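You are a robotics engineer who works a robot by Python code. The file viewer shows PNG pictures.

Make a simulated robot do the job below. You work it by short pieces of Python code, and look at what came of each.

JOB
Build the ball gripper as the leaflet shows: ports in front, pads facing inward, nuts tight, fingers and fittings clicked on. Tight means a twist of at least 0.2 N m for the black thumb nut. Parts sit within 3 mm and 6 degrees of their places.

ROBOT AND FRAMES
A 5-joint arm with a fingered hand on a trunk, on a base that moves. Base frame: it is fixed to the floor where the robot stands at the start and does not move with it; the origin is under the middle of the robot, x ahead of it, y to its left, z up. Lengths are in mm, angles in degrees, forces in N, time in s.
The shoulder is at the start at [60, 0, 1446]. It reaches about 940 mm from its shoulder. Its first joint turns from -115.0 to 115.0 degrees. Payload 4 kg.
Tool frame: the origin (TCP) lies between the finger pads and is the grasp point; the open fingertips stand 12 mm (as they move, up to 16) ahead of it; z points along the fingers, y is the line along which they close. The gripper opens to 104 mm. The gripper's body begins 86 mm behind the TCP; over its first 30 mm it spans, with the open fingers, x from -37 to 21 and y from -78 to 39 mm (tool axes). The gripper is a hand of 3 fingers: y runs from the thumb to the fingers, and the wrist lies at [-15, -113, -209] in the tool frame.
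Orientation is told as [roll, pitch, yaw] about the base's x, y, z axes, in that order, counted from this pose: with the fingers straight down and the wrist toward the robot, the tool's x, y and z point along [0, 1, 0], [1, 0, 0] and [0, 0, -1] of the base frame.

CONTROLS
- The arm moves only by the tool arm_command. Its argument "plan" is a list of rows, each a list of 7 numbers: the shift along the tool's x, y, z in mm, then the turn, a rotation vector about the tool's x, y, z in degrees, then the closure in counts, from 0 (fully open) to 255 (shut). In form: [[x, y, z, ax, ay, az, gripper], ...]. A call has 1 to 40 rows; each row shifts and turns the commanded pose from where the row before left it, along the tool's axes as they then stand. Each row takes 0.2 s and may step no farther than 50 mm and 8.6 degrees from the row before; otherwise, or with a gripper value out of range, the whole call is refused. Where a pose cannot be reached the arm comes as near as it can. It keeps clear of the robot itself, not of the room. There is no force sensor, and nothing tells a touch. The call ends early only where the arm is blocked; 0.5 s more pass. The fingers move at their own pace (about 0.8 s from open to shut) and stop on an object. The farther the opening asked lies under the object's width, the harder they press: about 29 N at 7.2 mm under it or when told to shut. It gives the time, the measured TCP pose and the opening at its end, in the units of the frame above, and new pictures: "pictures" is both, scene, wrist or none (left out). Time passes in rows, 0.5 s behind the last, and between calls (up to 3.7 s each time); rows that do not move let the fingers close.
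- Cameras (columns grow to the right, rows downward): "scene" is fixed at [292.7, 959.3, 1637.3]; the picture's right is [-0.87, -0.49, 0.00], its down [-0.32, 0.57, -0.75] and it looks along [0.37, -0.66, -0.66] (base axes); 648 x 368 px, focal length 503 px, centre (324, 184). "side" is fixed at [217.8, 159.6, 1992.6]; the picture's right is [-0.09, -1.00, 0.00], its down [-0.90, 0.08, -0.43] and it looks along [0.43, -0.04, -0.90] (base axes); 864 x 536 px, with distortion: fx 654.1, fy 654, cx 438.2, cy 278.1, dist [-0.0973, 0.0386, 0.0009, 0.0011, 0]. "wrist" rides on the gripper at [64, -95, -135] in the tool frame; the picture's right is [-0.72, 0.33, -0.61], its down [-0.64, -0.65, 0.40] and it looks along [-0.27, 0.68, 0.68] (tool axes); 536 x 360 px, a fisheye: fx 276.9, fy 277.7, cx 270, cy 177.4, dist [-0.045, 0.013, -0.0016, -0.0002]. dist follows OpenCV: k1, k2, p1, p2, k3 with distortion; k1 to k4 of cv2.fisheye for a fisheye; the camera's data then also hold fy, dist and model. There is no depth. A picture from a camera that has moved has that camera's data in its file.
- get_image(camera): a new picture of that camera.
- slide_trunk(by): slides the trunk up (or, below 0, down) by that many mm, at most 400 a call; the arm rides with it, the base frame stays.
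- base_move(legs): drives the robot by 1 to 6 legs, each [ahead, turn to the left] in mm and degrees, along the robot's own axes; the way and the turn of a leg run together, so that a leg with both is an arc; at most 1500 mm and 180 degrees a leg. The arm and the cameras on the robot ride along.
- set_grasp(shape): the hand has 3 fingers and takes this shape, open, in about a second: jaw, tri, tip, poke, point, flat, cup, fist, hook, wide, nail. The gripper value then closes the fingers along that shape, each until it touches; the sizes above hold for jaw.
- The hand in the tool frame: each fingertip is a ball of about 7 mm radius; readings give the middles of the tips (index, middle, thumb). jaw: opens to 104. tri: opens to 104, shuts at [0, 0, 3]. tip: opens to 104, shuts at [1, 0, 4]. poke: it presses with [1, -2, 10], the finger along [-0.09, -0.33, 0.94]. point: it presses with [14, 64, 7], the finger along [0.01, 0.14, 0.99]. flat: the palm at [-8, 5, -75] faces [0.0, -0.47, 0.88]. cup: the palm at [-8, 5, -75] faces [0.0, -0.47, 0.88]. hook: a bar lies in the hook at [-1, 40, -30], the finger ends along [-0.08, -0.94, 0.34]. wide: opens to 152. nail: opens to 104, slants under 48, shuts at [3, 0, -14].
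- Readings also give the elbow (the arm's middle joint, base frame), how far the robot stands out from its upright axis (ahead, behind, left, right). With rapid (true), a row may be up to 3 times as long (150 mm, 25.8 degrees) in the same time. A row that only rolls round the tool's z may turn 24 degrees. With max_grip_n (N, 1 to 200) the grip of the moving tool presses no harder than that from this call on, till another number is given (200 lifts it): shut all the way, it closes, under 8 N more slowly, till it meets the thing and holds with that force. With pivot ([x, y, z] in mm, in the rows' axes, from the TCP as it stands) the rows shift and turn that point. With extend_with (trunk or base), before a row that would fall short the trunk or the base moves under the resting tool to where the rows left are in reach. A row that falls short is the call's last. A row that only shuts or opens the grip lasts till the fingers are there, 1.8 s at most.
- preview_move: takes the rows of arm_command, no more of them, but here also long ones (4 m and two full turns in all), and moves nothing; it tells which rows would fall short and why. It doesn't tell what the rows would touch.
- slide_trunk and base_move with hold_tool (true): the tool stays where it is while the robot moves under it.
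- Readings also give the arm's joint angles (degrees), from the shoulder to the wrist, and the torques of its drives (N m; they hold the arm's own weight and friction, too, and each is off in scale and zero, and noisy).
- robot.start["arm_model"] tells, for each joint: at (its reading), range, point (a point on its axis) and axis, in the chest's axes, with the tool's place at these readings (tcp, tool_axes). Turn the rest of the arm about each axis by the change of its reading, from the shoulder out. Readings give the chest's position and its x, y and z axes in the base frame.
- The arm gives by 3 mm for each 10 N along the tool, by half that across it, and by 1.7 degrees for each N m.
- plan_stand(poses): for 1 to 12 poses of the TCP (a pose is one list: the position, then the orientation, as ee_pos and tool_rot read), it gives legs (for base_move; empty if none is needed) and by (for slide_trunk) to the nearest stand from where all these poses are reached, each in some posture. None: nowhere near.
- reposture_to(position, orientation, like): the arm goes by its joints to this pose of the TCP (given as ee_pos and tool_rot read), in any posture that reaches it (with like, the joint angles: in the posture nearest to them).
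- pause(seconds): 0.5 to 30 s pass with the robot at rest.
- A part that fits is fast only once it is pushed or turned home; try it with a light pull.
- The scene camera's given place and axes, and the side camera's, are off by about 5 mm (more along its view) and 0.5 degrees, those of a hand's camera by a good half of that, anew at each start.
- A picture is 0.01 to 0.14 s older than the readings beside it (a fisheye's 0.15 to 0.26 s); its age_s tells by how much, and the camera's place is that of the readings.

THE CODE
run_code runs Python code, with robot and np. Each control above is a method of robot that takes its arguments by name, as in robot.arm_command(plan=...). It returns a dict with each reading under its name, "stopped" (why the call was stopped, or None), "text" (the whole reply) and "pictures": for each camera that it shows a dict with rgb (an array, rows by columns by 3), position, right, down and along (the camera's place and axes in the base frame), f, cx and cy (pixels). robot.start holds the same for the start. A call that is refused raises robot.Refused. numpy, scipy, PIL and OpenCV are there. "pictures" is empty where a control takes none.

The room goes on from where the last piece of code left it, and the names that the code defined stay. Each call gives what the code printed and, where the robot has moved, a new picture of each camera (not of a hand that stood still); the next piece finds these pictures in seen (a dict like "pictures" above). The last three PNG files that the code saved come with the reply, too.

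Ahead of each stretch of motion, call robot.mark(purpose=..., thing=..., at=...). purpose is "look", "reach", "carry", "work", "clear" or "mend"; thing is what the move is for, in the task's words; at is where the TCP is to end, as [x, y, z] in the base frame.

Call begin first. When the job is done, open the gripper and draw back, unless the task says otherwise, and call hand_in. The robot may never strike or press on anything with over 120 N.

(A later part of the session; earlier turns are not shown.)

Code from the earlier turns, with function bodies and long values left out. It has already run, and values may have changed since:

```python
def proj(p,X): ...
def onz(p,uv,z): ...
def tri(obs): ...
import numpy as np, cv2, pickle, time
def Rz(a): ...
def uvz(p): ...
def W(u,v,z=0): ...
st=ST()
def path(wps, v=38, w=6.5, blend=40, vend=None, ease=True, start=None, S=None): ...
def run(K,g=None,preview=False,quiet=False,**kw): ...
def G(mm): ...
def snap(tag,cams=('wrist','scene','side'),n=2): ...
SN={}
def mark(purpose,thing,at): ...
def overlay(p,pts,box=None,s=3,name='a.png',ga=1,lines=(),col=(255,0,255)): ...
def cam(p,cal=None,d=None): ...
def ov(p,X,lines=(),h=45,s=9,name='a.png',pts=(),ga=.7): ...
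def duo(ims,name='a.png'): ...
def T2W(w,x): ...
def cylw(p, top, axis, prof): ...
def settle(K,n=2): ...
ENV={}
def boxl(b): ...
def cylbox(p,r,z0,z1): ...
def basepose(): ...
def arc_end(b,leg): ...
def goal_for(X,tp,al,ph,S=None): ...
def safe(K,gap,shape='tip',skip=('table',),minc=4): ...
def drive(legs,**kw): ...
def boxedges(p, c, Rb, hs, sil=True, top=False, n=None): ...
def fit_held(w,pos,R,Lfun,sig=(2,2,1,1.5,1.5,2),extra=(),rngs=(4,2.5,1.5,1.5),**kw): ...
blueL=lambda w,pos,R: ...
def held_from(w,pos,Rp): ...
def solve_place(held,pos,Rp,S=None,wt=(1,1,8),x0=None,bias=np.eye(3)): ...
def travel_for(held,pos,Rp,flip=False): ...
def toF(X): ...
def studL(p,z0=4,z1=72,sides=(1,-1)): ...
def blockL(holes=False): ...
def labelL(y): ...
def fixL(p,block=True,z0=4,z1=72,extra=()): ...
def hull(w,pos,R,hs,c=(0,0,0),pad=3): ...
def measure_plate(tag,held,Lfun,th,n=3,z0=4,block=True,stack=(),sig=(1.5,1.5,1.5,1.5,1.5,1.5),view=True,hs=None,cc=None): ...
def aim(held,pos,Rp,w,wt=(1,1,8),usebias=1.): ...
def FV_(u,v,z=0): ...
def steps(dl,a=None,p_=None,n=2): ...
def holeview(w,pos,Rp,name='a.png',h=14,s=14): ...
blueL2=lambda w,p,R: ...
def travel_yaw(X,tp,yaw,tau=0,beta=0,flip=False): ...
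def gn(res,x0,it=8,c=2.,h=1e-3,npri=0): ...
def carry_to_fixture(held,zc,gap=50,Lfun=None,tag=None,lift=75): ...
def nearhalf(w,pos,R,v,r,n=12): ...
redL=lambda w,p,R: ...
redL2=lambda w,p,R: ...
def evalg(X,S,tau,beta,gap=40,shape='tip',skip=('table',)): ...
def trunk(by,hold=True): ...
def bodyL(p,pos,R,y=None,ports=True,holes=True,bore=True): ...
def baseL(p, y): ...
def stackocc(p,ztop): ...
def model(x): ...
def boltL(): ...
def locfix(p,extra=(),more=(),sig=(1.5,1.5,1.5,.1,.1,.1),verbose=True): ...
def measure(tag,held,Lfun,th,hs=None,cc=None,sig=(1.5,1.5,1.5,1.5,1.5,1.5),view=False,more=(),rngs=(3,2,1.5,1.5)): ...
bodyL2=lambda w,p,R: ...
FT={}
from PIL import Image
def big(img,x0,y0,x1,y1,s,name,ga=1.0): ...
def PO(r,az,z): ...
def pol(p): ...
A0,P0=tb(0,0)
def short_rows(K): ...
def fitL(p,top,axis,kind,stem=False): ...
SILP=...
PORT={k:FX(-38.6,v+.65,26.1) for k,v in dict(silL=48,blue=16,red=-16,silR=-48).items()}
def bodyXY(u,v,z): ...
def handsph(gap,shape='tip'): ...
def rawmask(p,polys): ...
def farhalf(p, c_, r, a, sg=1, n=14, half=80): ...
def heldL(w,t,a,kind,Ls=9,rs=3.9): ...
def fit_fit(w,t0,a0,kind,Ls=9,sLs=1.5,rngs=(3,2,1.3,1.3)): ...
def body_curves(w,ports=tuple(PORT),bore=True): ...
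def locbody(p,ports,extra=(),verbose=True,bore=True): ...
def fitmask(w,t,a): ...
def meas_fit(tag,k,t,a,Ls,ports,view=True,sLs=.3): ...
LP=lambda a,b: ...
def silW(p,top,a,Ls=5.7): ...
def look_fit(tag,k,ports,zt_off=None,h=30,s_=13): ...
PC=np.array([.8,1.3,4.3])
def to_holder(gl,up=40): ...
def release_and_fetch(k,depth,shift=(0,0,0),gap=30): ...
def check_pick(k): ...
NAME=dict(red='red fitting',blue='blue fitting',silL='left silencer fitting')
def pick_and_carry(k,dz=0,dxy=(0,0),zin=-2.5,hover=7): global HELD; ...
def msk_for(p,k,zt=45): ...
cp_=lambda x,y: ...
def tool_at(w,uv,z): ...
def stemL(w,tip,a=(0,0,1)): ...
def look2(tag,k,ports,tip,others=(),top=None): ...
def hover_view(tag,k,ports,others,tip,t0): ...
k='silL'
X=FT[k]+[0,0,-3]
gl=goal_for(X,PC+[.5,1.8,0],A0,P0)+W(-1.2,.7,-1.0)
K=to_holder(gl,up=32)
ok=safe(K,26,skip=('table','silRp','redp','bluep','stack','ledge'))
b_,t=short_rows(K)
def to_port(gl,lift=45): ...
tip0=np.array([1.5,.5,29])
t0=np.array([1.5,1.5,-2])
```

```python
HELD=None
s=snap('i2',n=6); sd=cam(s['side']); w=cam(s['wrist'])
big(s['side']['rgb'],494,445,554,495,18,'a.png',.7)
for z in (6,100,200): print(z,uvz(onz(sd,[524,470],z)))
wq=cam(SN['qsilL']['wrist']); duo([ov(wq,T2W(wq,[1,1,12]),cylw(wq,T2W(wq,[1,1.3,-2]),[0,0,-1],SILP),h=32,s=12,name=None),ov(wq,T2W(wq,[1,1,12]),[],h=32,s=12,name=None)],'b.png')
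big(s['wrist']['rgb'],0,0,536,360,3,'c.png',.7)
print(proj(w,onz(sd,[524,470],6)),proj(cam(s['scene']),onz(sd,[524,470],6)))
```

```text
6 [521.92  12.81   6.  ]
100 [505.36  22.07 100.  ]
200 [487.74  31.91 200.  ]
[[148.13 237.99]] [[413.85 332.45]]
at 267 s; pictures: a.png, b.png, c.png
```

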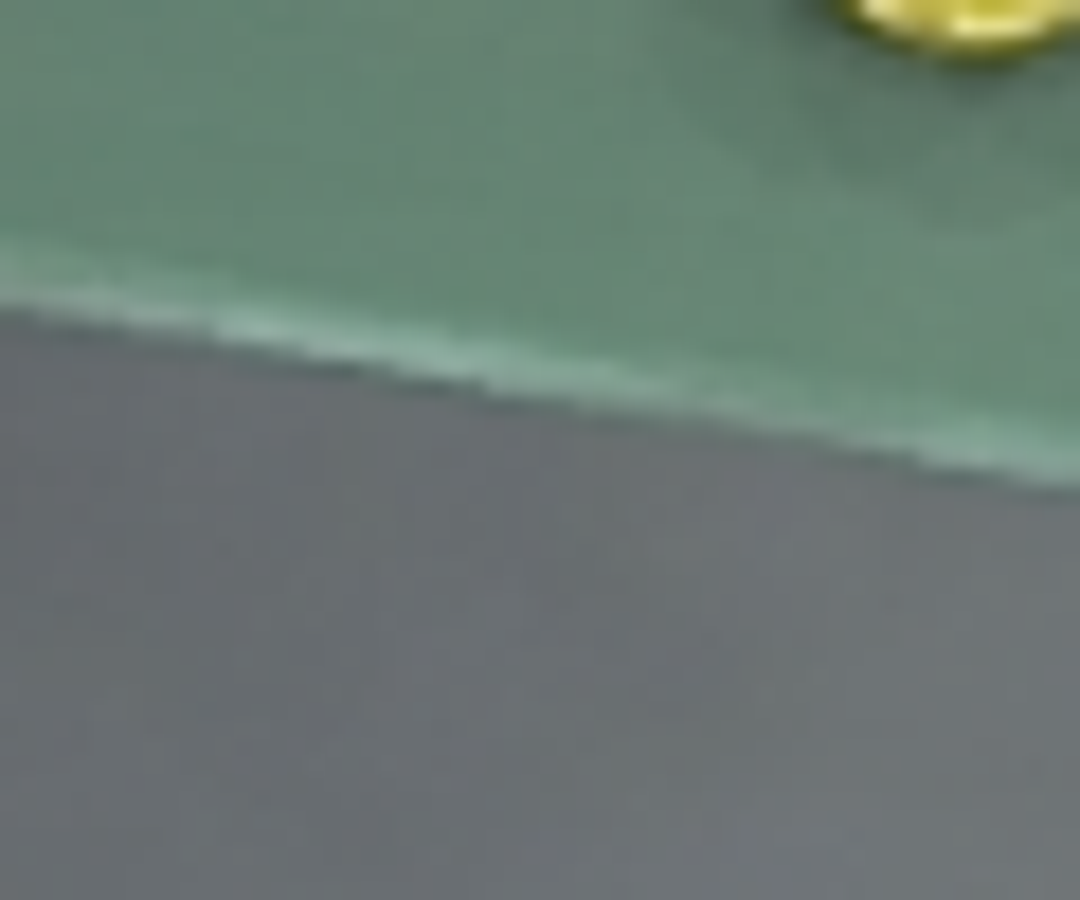

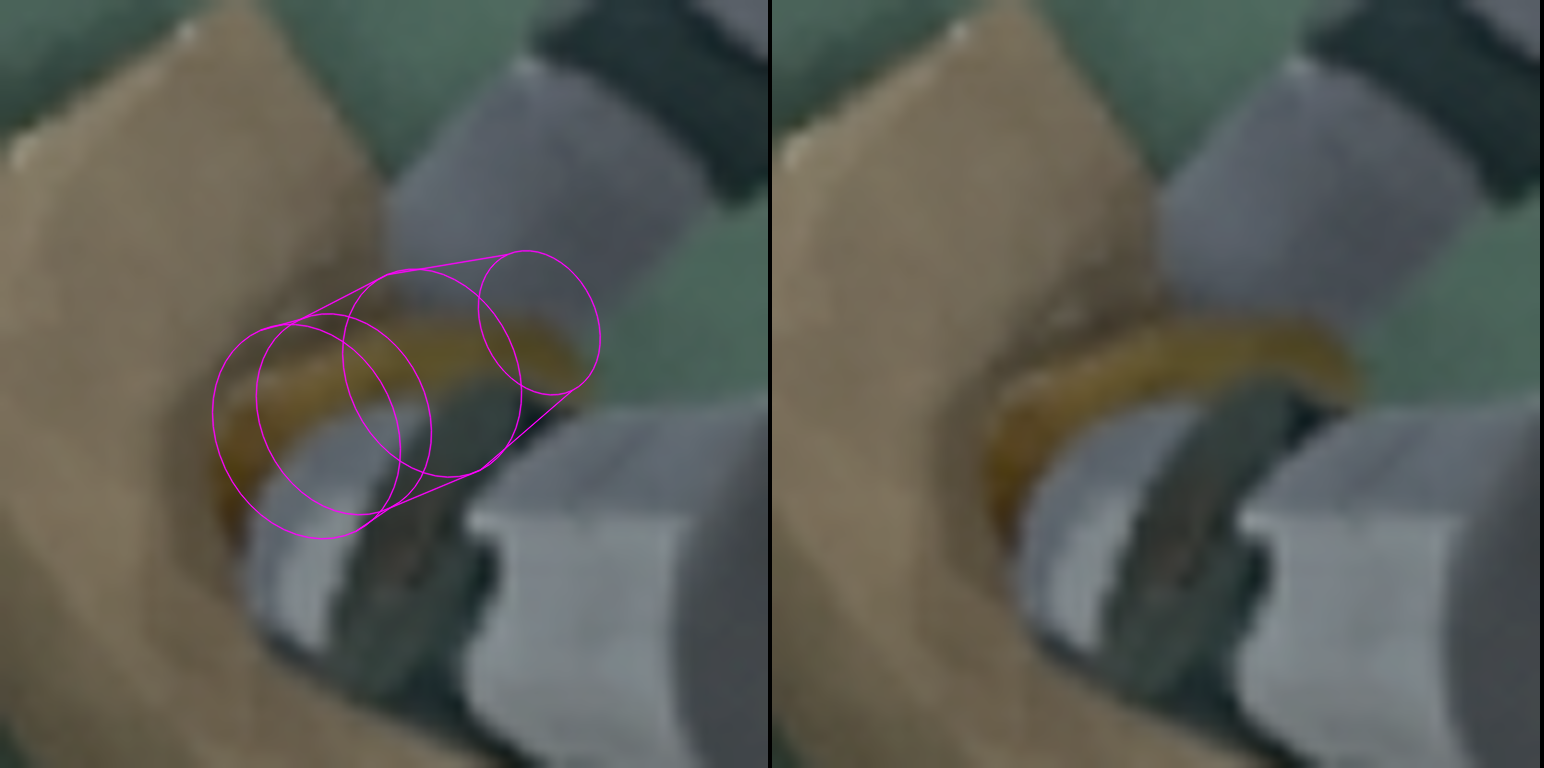

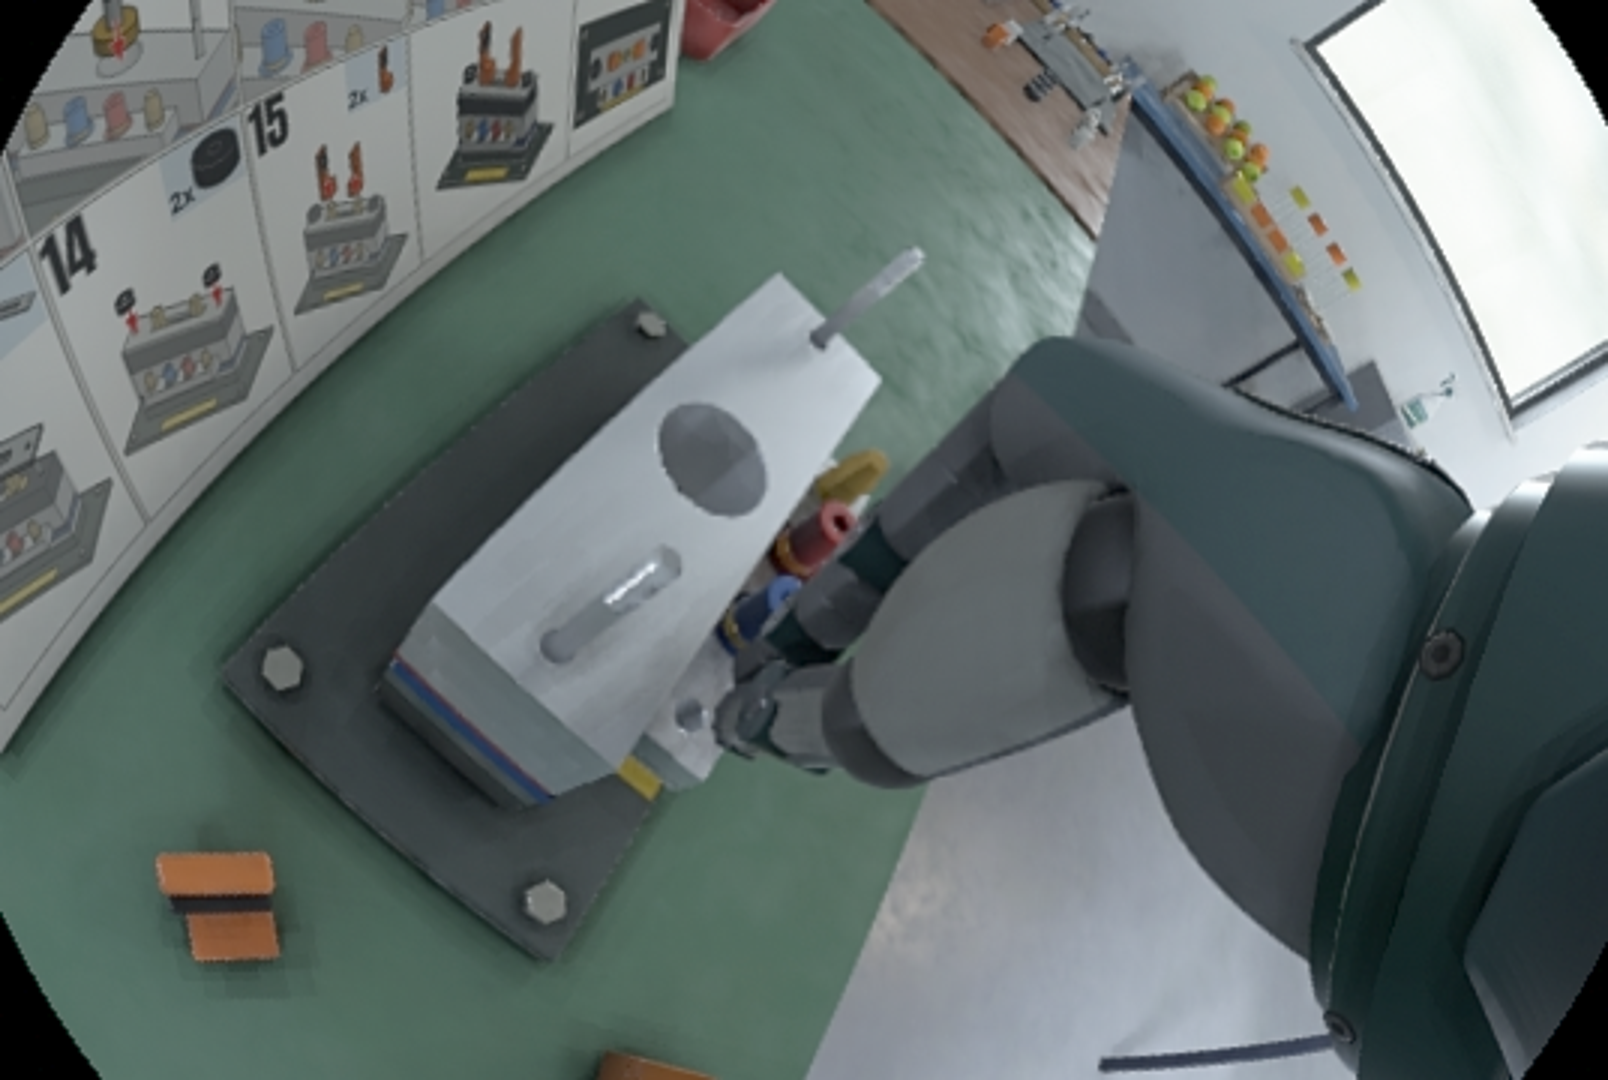

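```python
a=SN['psilL']['side']['rgb'].astype(float); b_=s['side']['rgb'].astype(float)
Image.fromarray((np.clip(b_/255,0,1)**.7*255).astype(np.uint8)).resize((1728,1072),Image.BICUBIC).save('a.png')
yl=lambda im:(im[...,0]+im[...,1])/2-im[...,2]
d=yl(b_)-yl(a); Image.fromarray(np.clip(128+d*6,0,255).astype(np.uint8)).resize((1728,1072),Image.BICUBIC).save('b.png')
Image.fromarray((np.clip(s['scene']['rgb']/255,0,1)**.7*255).astype(np.uint8)).resize((1620,920),Image.BICUBIC).save('c.png')
print({k:type(v) for k,v in seen.items()} if 'seen' in globals() else None)
```

```text
{'scene': <class 'dict'>, 'wrist': <class 'dict'>, 'side': <class 'dict'>}
at 267 s; pictures: a.png, b.png, c.png
```

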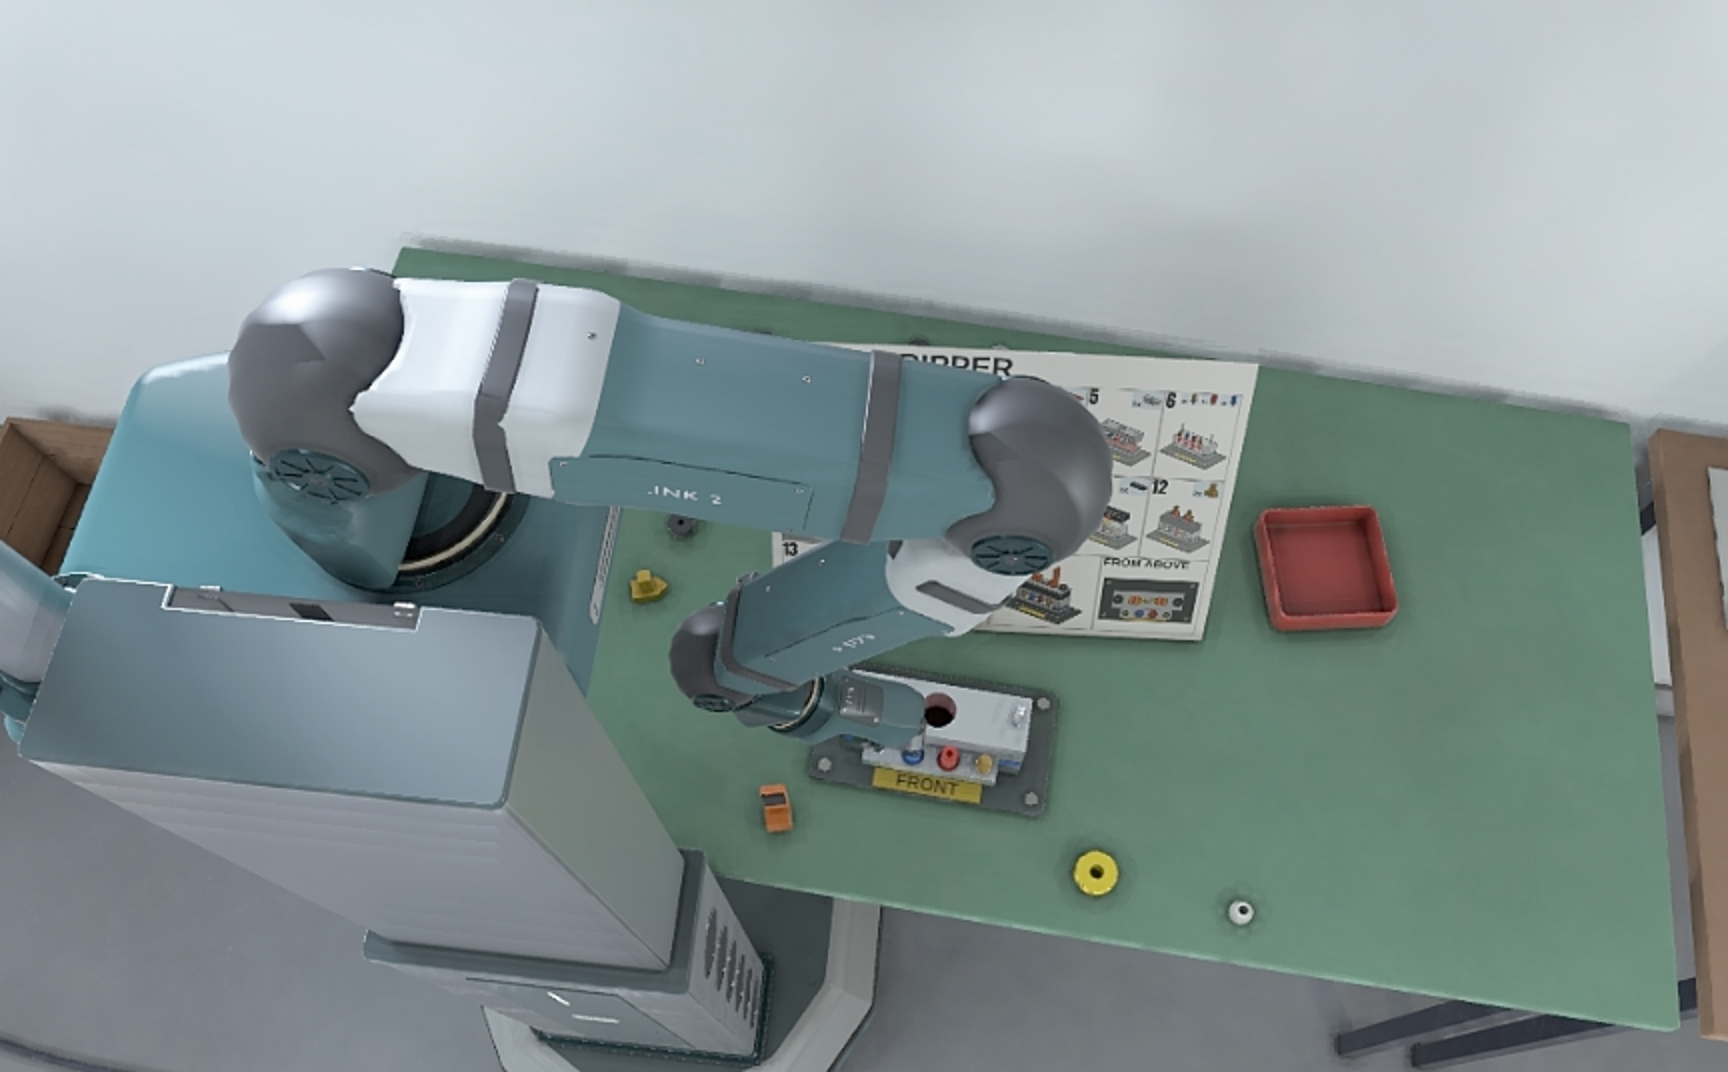

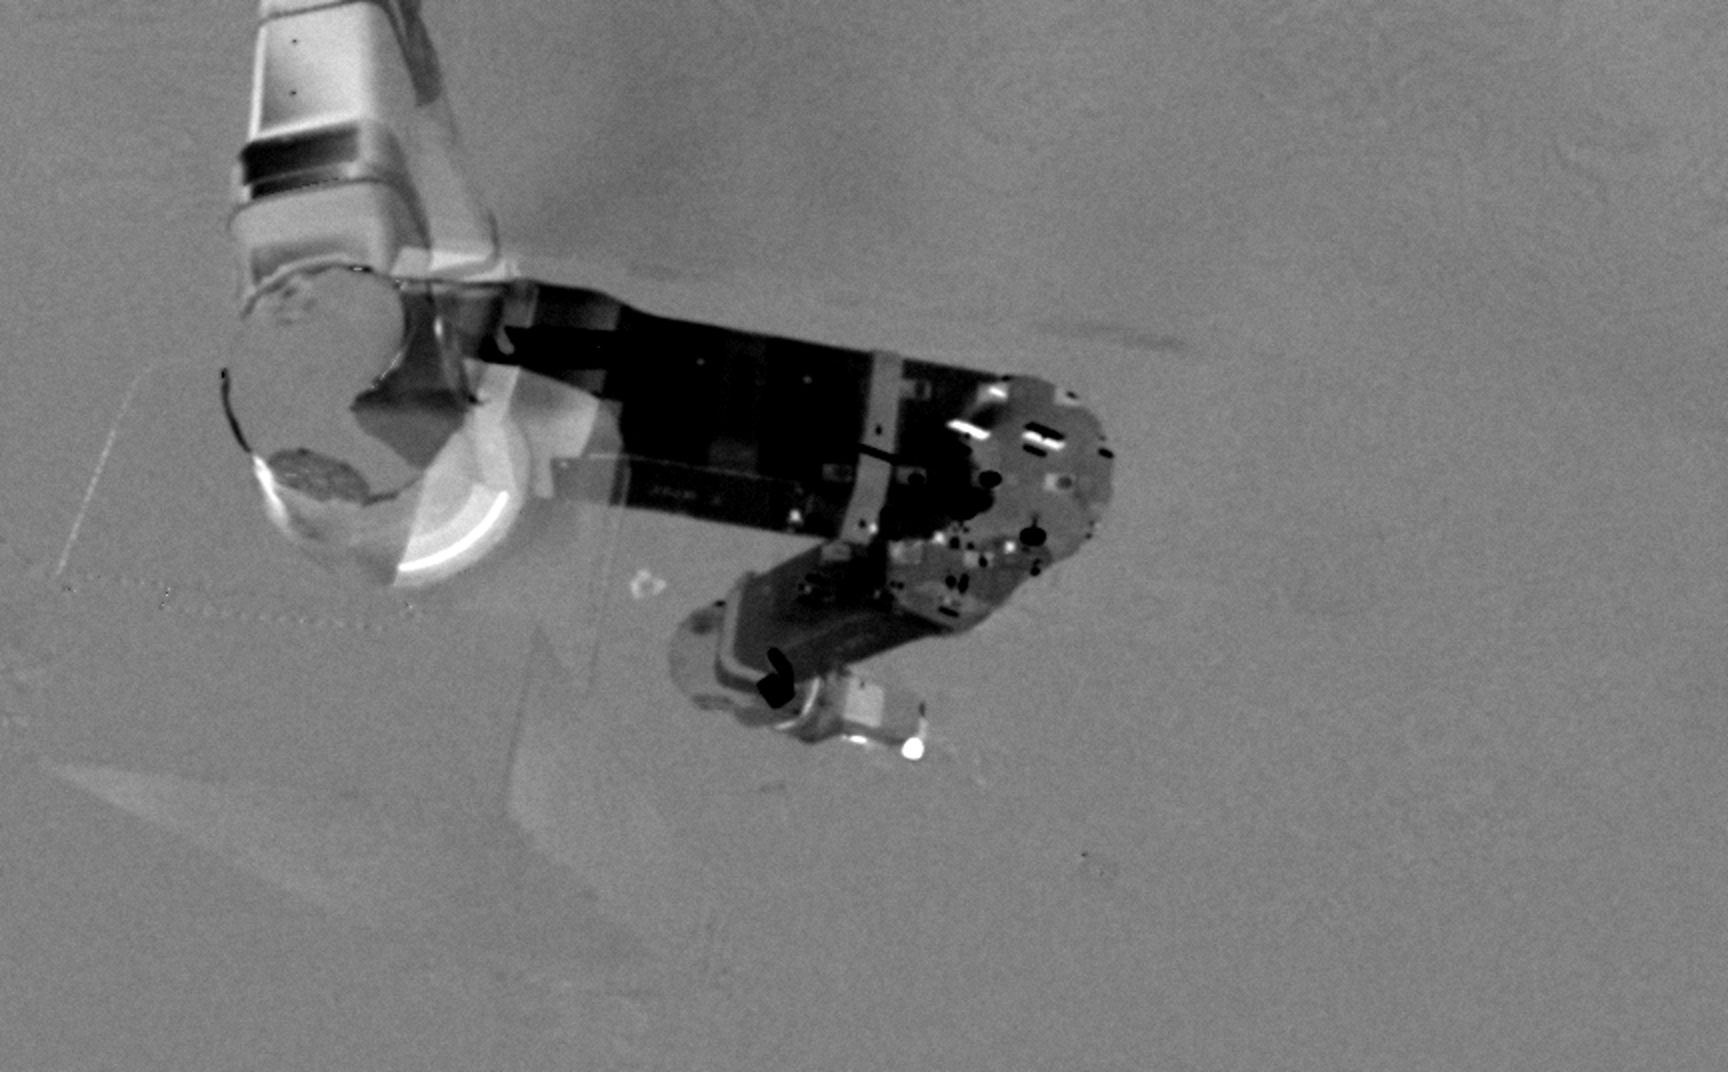

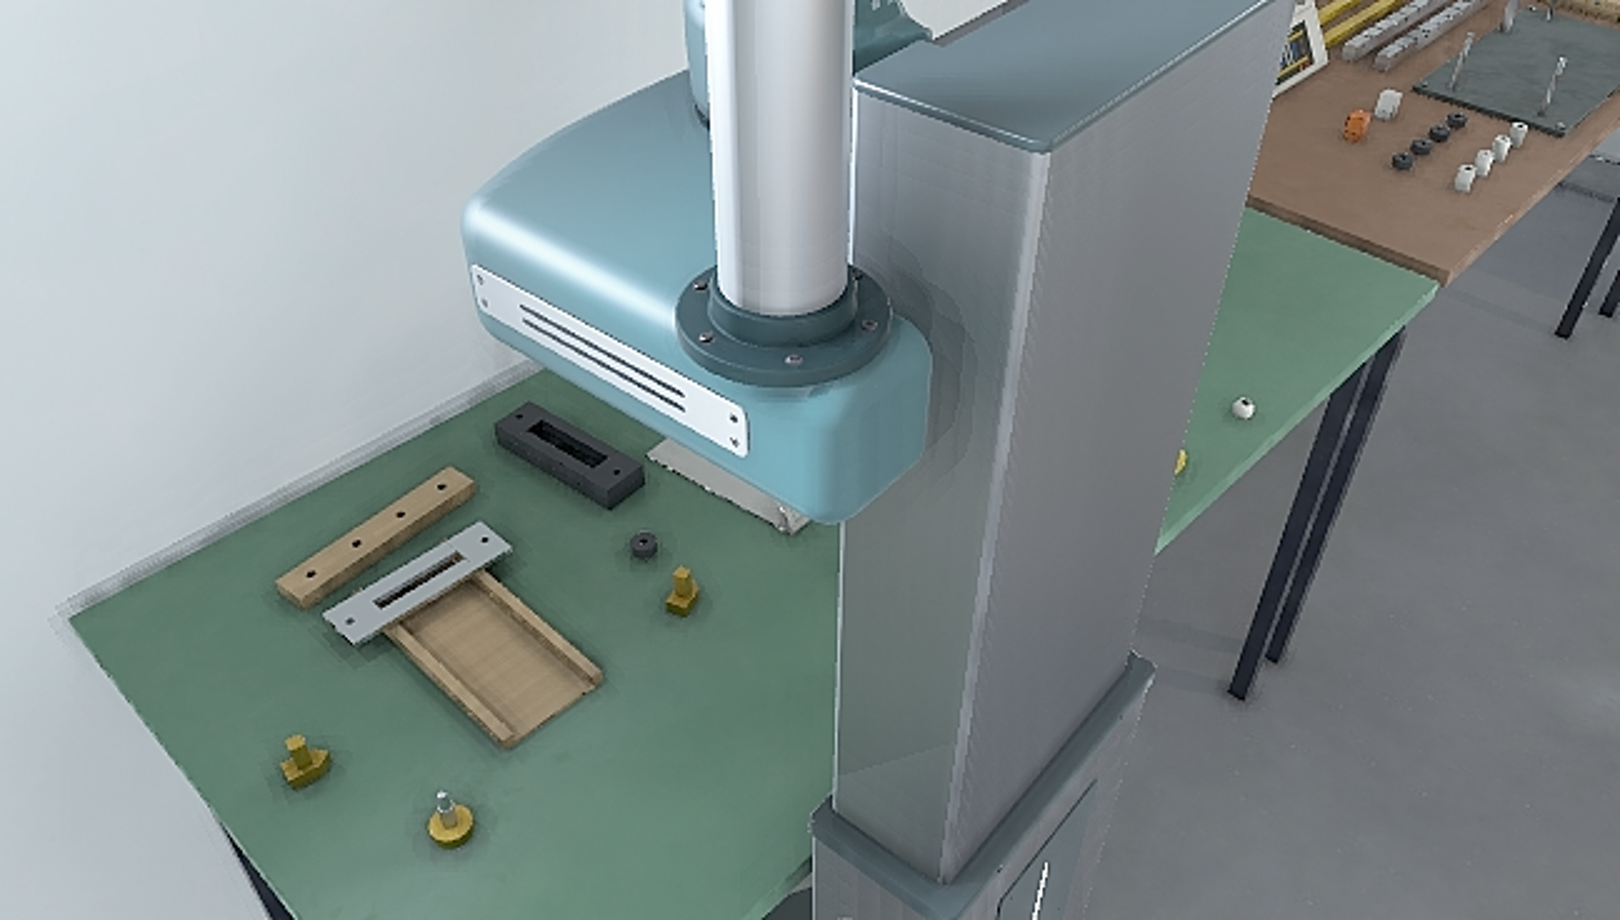

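```python
print({k:v.get('age_s') for k,v in seen.items()})
LOST=dict(seen)
big(seen['side']['rgb'].astype(float),504,452,544,488,26,'a.png',.7)
a=SN['i1']['wrist']['rgb'].astype(float); b_=s['wrist']['rgb'].astype(float); c_=seen['wrist']['rgb'].astype(float)
Image.fromarray(np.clip(128+np.hstack([yl(a)-yl(b_),yl(c_)-yl(b_)])*6,0,255).astype(np.uint8)).resize((1608,540),Image.BICUBIC).save('b.png')
c_=seen['scene']['rgb'].astype(float); b_=s['scene']['rgb'].astype(float)
Image.fromarray(np.clip(128+(yl(c_)-yl(b_))*6,0,255).astype(np.uint8)).resize((1296,736),Image.BICUBIC).save('c.png')
# which floor the fixed cameras cover
for uv in ((440,456),(524,468),(660,488),(440,535),(660,535)): print(uv,uvz(onz(sd,uv,6)).round())
sc=cam(s['scene'])
for uv in ((464,222),(458,265),(435,367),(647,367),(647,100),(495,278)): print(uv,uvz(onz(sc,uv,6)).round())
```

```text
{'scene': 0.123, 'wrist': 0.209, 'side': 0.073}
(440, 456) [521. 266.   6.]
(524, 468) [528.  14.   6.]
(660, 488) [ 535. -394.    6.]
(440, 535) [298. 228.   6.]
(660, 535) [ 401. -399.    6.]
(464, 222) [ 704. -616.    6.]
(458, 265) [ 584. -379.    6.]
(435, 367) [386.  73.   6.]
(647, 367) [-146. -448.    6.]
(647, 100) [  477. -2331.     6.]
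(495, 278) [ 437. -426.    6.]
at 267 s; pictures: a.png, b.png, c.png
```

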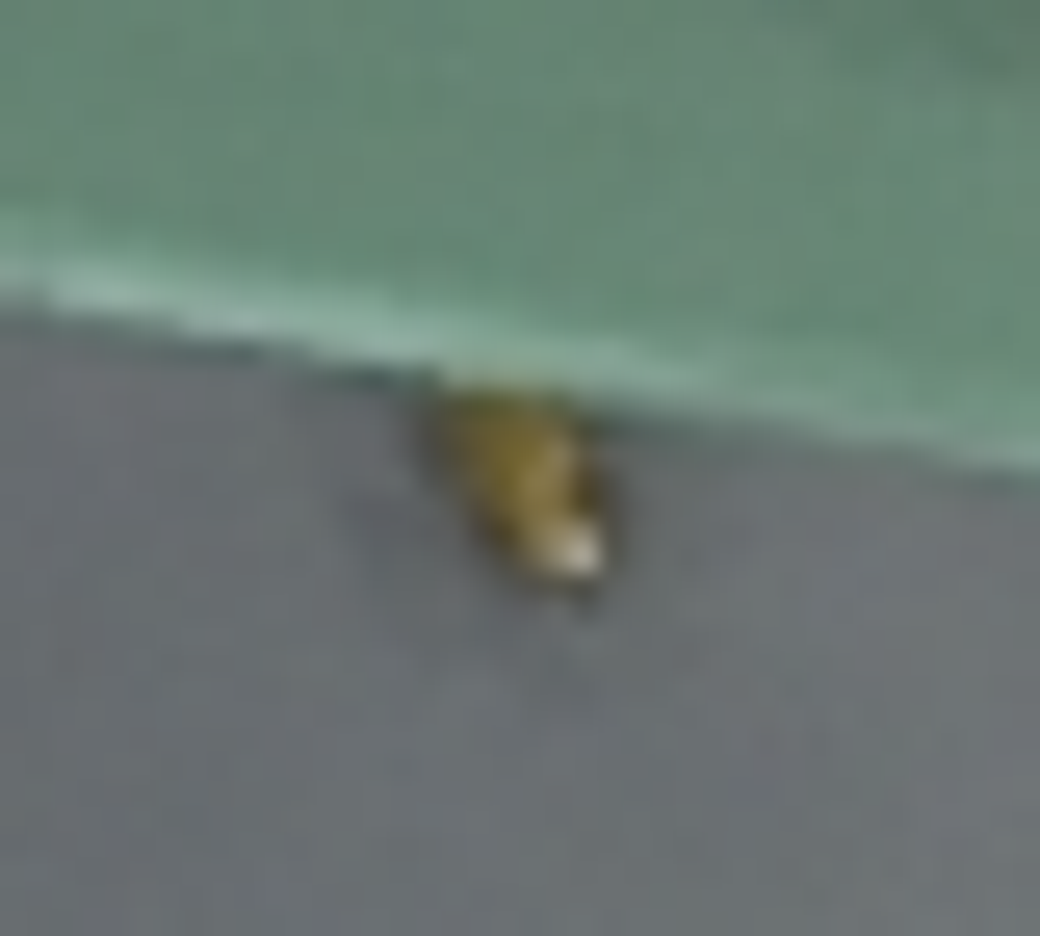

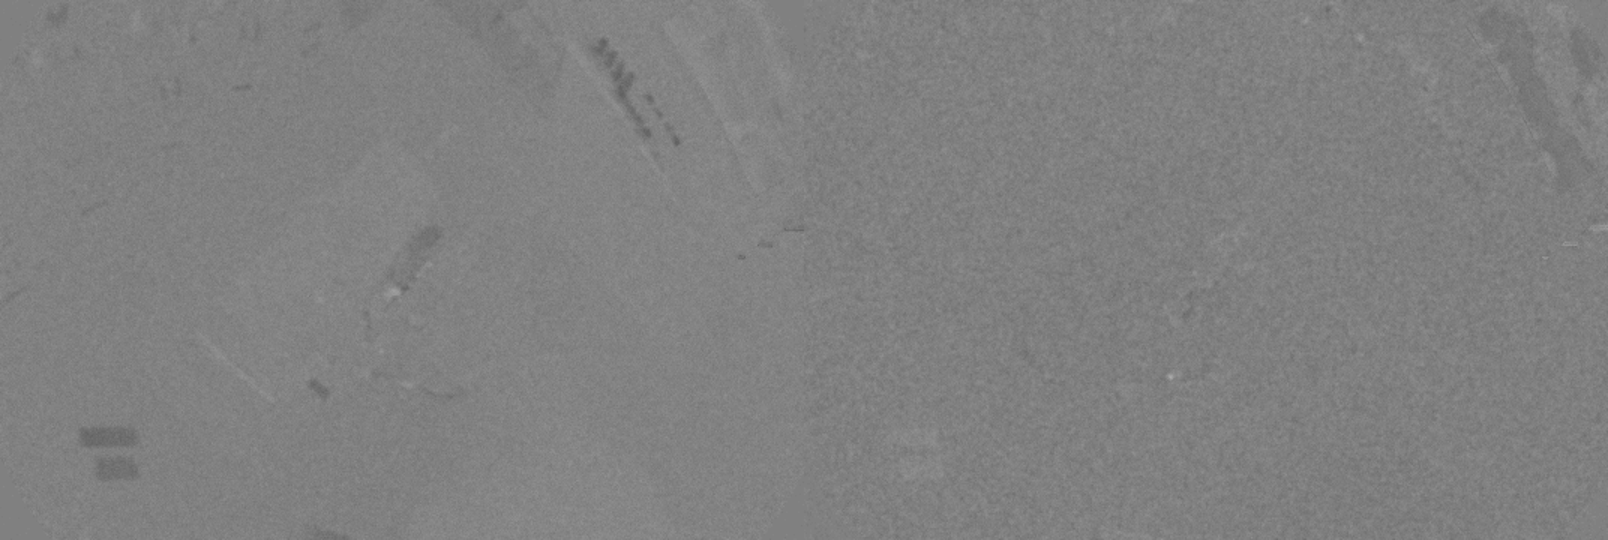

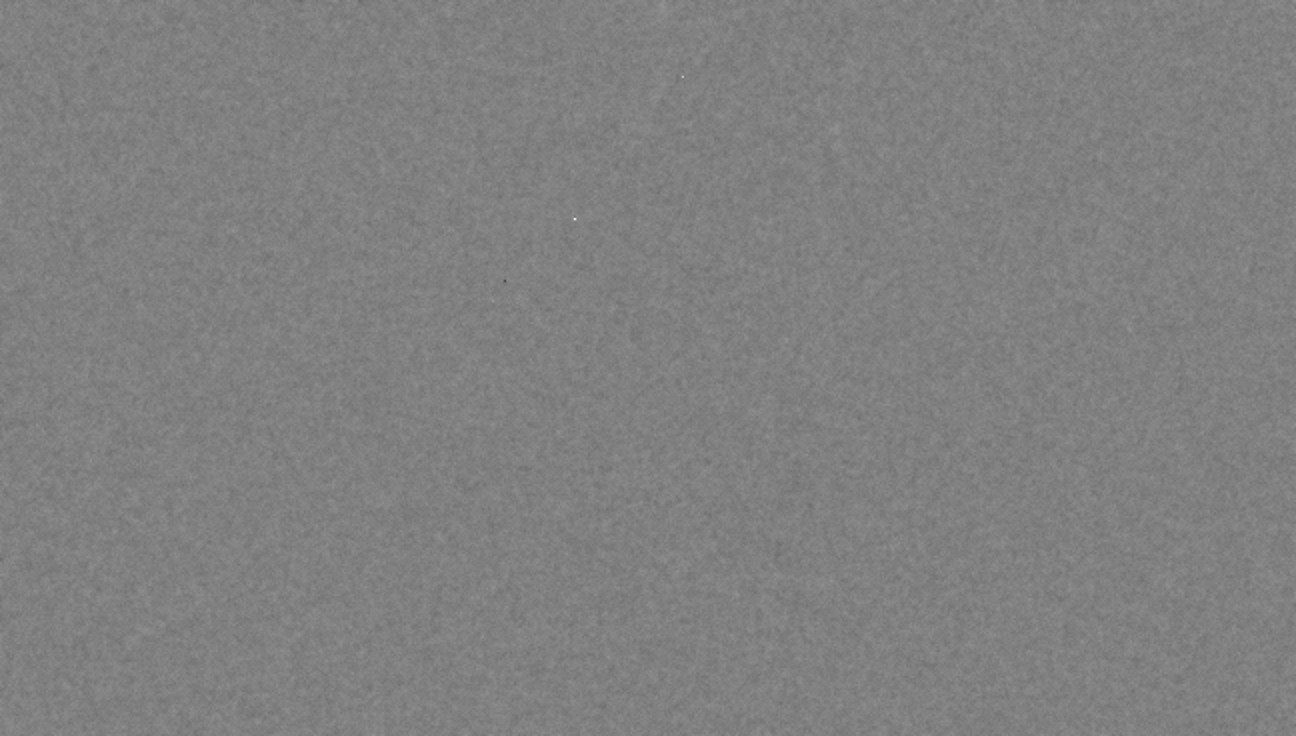

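```python
p1=onz(sd,[526,473],6); p2=onz(sd,[522.6,467.2],6); print('stem',uvz(p1),'top',uvz(p2),'axis az',np.degrees(np.arctan2(*uvz(p1-p2)[[1,0]])))
for uv in ((0,515),(70,535)): print('cable',uvz(onz(sd,uv,5)).round())
w=cam(s['wrist'])
for uv in ((368,355),(445,347)): print('bar',uvz(onz(w,uv,5)).round())
wf=cam(SN['f1']['wrist'])
for uv in ((280,351),(375,357)): print('bar',uvz(onz(wf,uv,5)).round())
print('scene cam',uvz(sc['position']),'side cam',uvz(sd['position']))
def toB_(X):
    return (np.array(X)-np.r_[st.chest[:2],0])@Rz(st.head)
X,e=tri([(sc,np.array([313,124.])),(sd,np.array([8,345.]))]); print('post base',toB_(X),e)
for z in (1320,1340): print('post flange',z,toB_(onz(sc,[313,126],z)).round(),'chest corners',[toB_(onz(sc,uv,z)).round() for uv in ((186,84),(368,136))])
print(robot.start['text'][-900:])
def robot_outline(zoff=0):
    L=[]
    for hs,c_ in (((150,150,50),(20,0,st.S[2]-175)),):
        L+=boxl((np.r_[st.chest[:2],0]+Rz(st.head)@np.array(c_,float),Rz(st.head),np.array(hs,float)))
    return L
duo([overlay(sc,[],None,2,None,.8,robot_outline())[:, :1296]],'a.png'); overlay(sd,[],None,2,'b.png',.8,robot_outline())
```

```text
stem [514.17   5.87   6.  ] top [529.4   17.93   6.  ] axis az -141.61242869580784
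cable [ 104. 1533.    5.]
cable [  94. 1297.    5.]
bar [-960. -175.    5.]
bar [-2609.  -762.     5.]
bar [-963. -171.    5.]
bar [-2846.  -747.     5.]
scene cam [  32.75 1003.78 1639.3 ] side cam [ 171.58  208.63 1994.36]
post base [ -80.69  186.86 1354.85] [ 7.61  5.1  -2.14 -8.1 ]
post flange 1320 [ -38.  149. 1320.] chest corners [array([ 145.,  181., 1320.]), array([ -96.,  125., 1320.])]
post flange 1340 [ -57.  171. 1340.] chest corners [array([ 114.,  201., 1340.]), array([-112.,  149., 1340.])]
clock: 0.0
ee_pos: [140.8, 273.1, 955.1]
tool_rot: [2.5, -28.5, 68.0]
finger_gap: 103.6
shape: jaw
fingertips: [[6.6, 58.2, 2.4], [-11.2, 59.3, 4.5], [-0.4, -58.9, 2.2]]
joint angles: [-70.3, 100.8, 0.0, 128.1, 0.0, -114.5, 2.5]
joint torques: [-0.45, -11.11, 0.36, 3.28, 0.16, -0.94, 0.1]
elbow: [170.7, 309.5, 1344.8]
trunk travel left (down, up): [-959.0, 31.0]
robot x, y, heading: [-1.5, 5.1, -0.1]
stands out: [286.0, 286.0, 390.0, 326.0]
chest position: [0.5, 0.1, 1445.8]
chest axes: [[1.0, 0.0, 0.0], [0.0, 1.0, -0.0002], [0.0, 0.0002, 1.0]]
at 267 s; pictures: a.png, b.png
```

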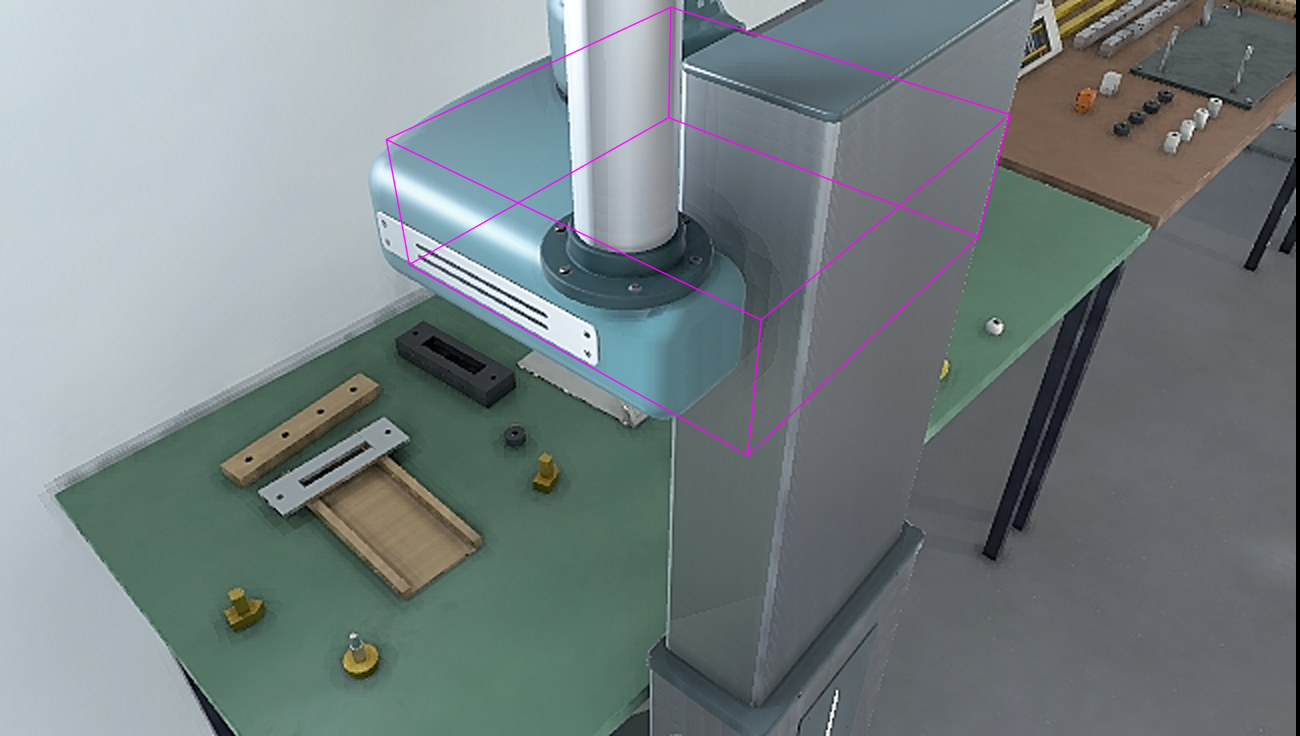

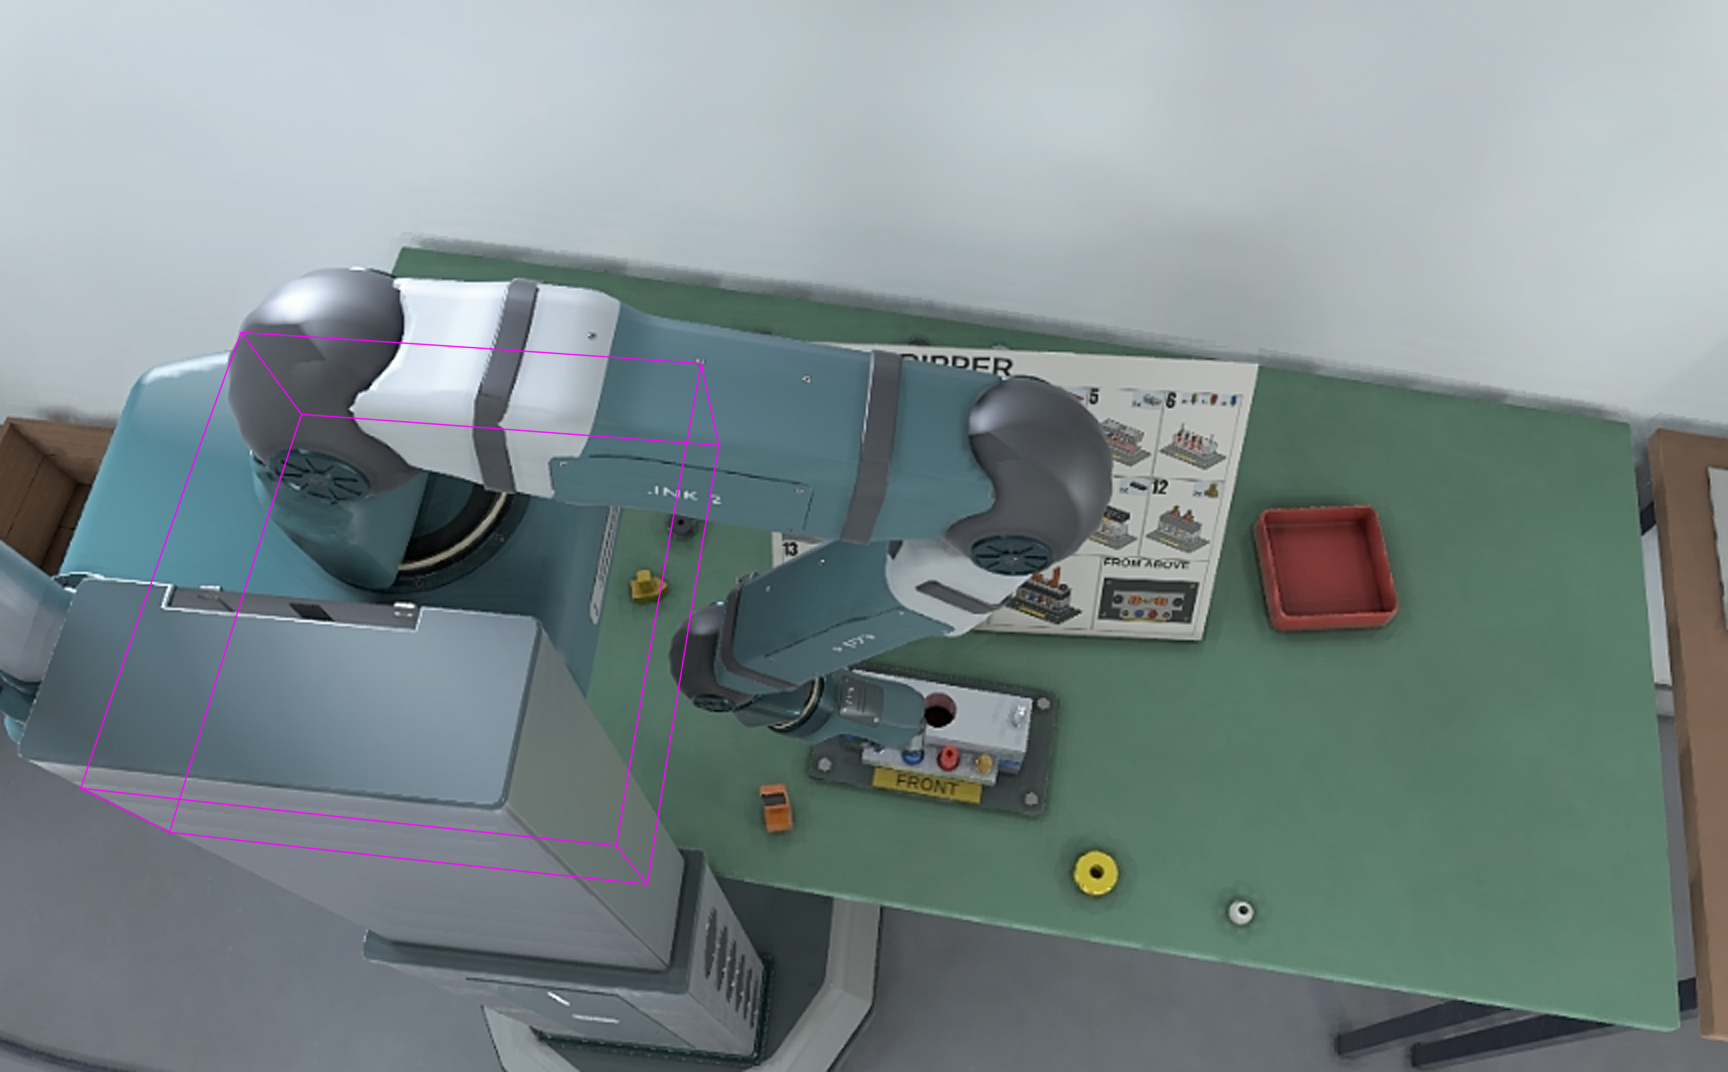

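```python
K=settle(path([(st.cp+FV_(-4,0,75),A0,P0)],v=40),0)
ok=safe(K,10); b_,t=short_rows(K); print(t)
if ok and not b_:
    mark('mend','left silencer fitting (fell to the floor)',W(325,360,965))
    run(K,g=G(30),quiet=True)
    b=basepose(); e1=arc_end(b,[-140,0]); t=90-b[2]; print(e1,arc_end(e1,[-350,t]))
    r=drive([[-140,0],[-350,t]])
    s=snap('j1',n=4)
    Image.fromarray((np.clip(s['scene']['rgb']/255,0,1)**.6*255).astype(np.uint8)).resize((1620,920),Image.BICUBIC).save('a.png')
```

```text
clear [(18.8, 'stack', 'index', 0), (19.1, 'bluep', 'index', 0), (25.6, 'studL', 'thumb', 0), (35.8, 'ledge', 'thumb', 0)] reach 361 n 4 OK (array([ 91.,  77., 130., -75.,  -0.]), array([ 91.,  87., 140., -74.,   0.]))
every row is in reach
[277.9  518.77   4.62] [ 61.95 284.65  90.  ]
clock: 273.4
ee_pos: [410.3, 259.2, 970.7]
tool_rot: [0.0, 0.0, -14.6]
finger_gap: 28.4
shape: tip
fingertips: [[0.0, 21.9, 3.8], [-8.9, -2.9, -46.4], [0.6, -23.2, 2.6]]
joint angles: [90.9, 77.0, 0.0, 140.2, 0.0, -74.2, -0.1]
joint torques: [-0.09, -12.58, 0.49, 2.32, 0.12, -0.61, 0.0]
elbow: [474.3, 225.0, 1484.2]
trunk travel left (down, up): [-958.0, 32.0]
robot x, y, heading: [135.1, 251.1, 76.4]
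stands out: [286.0, 286.0, 326.0, 410.0]
chest position: [132.4, 253.3, 1444.7]
chest axes: [[0.2374, 0.9714, -0.0001], [-0.9714, 0.2374, 0.0001], [0.0001, 0.0001, 1.0]]
cut short: leg 2
t 273.4 stop=None p [410.3 259.2 970.7] uvz [329.86 355.99 970.7 ] err(uvz) [-0.18  1.21  0.03] erot [ 0.03  0.02 -0.01] gap 28.4
   al,ph,psi,off [ 37.     0.18 -14.38  -0.13] S [  61.89  338.82 1444.79] head 76.3 q [ 90.9  77.  140.2 -74.2  -0.1] tq [ -0.09 -12.58   2.32  -0.61   0.  ] tips [[0.0, 21.9, 3.8], [-8.9, -2.9, -46.4], [0.6, -23.2, 2.6]]
base [ 62.82 278.83  91.17] cmd off [ 37.02  -0.18 -14.79   0.1 ]
at 273 s; pictures: scene, wrist, side, a.png
```

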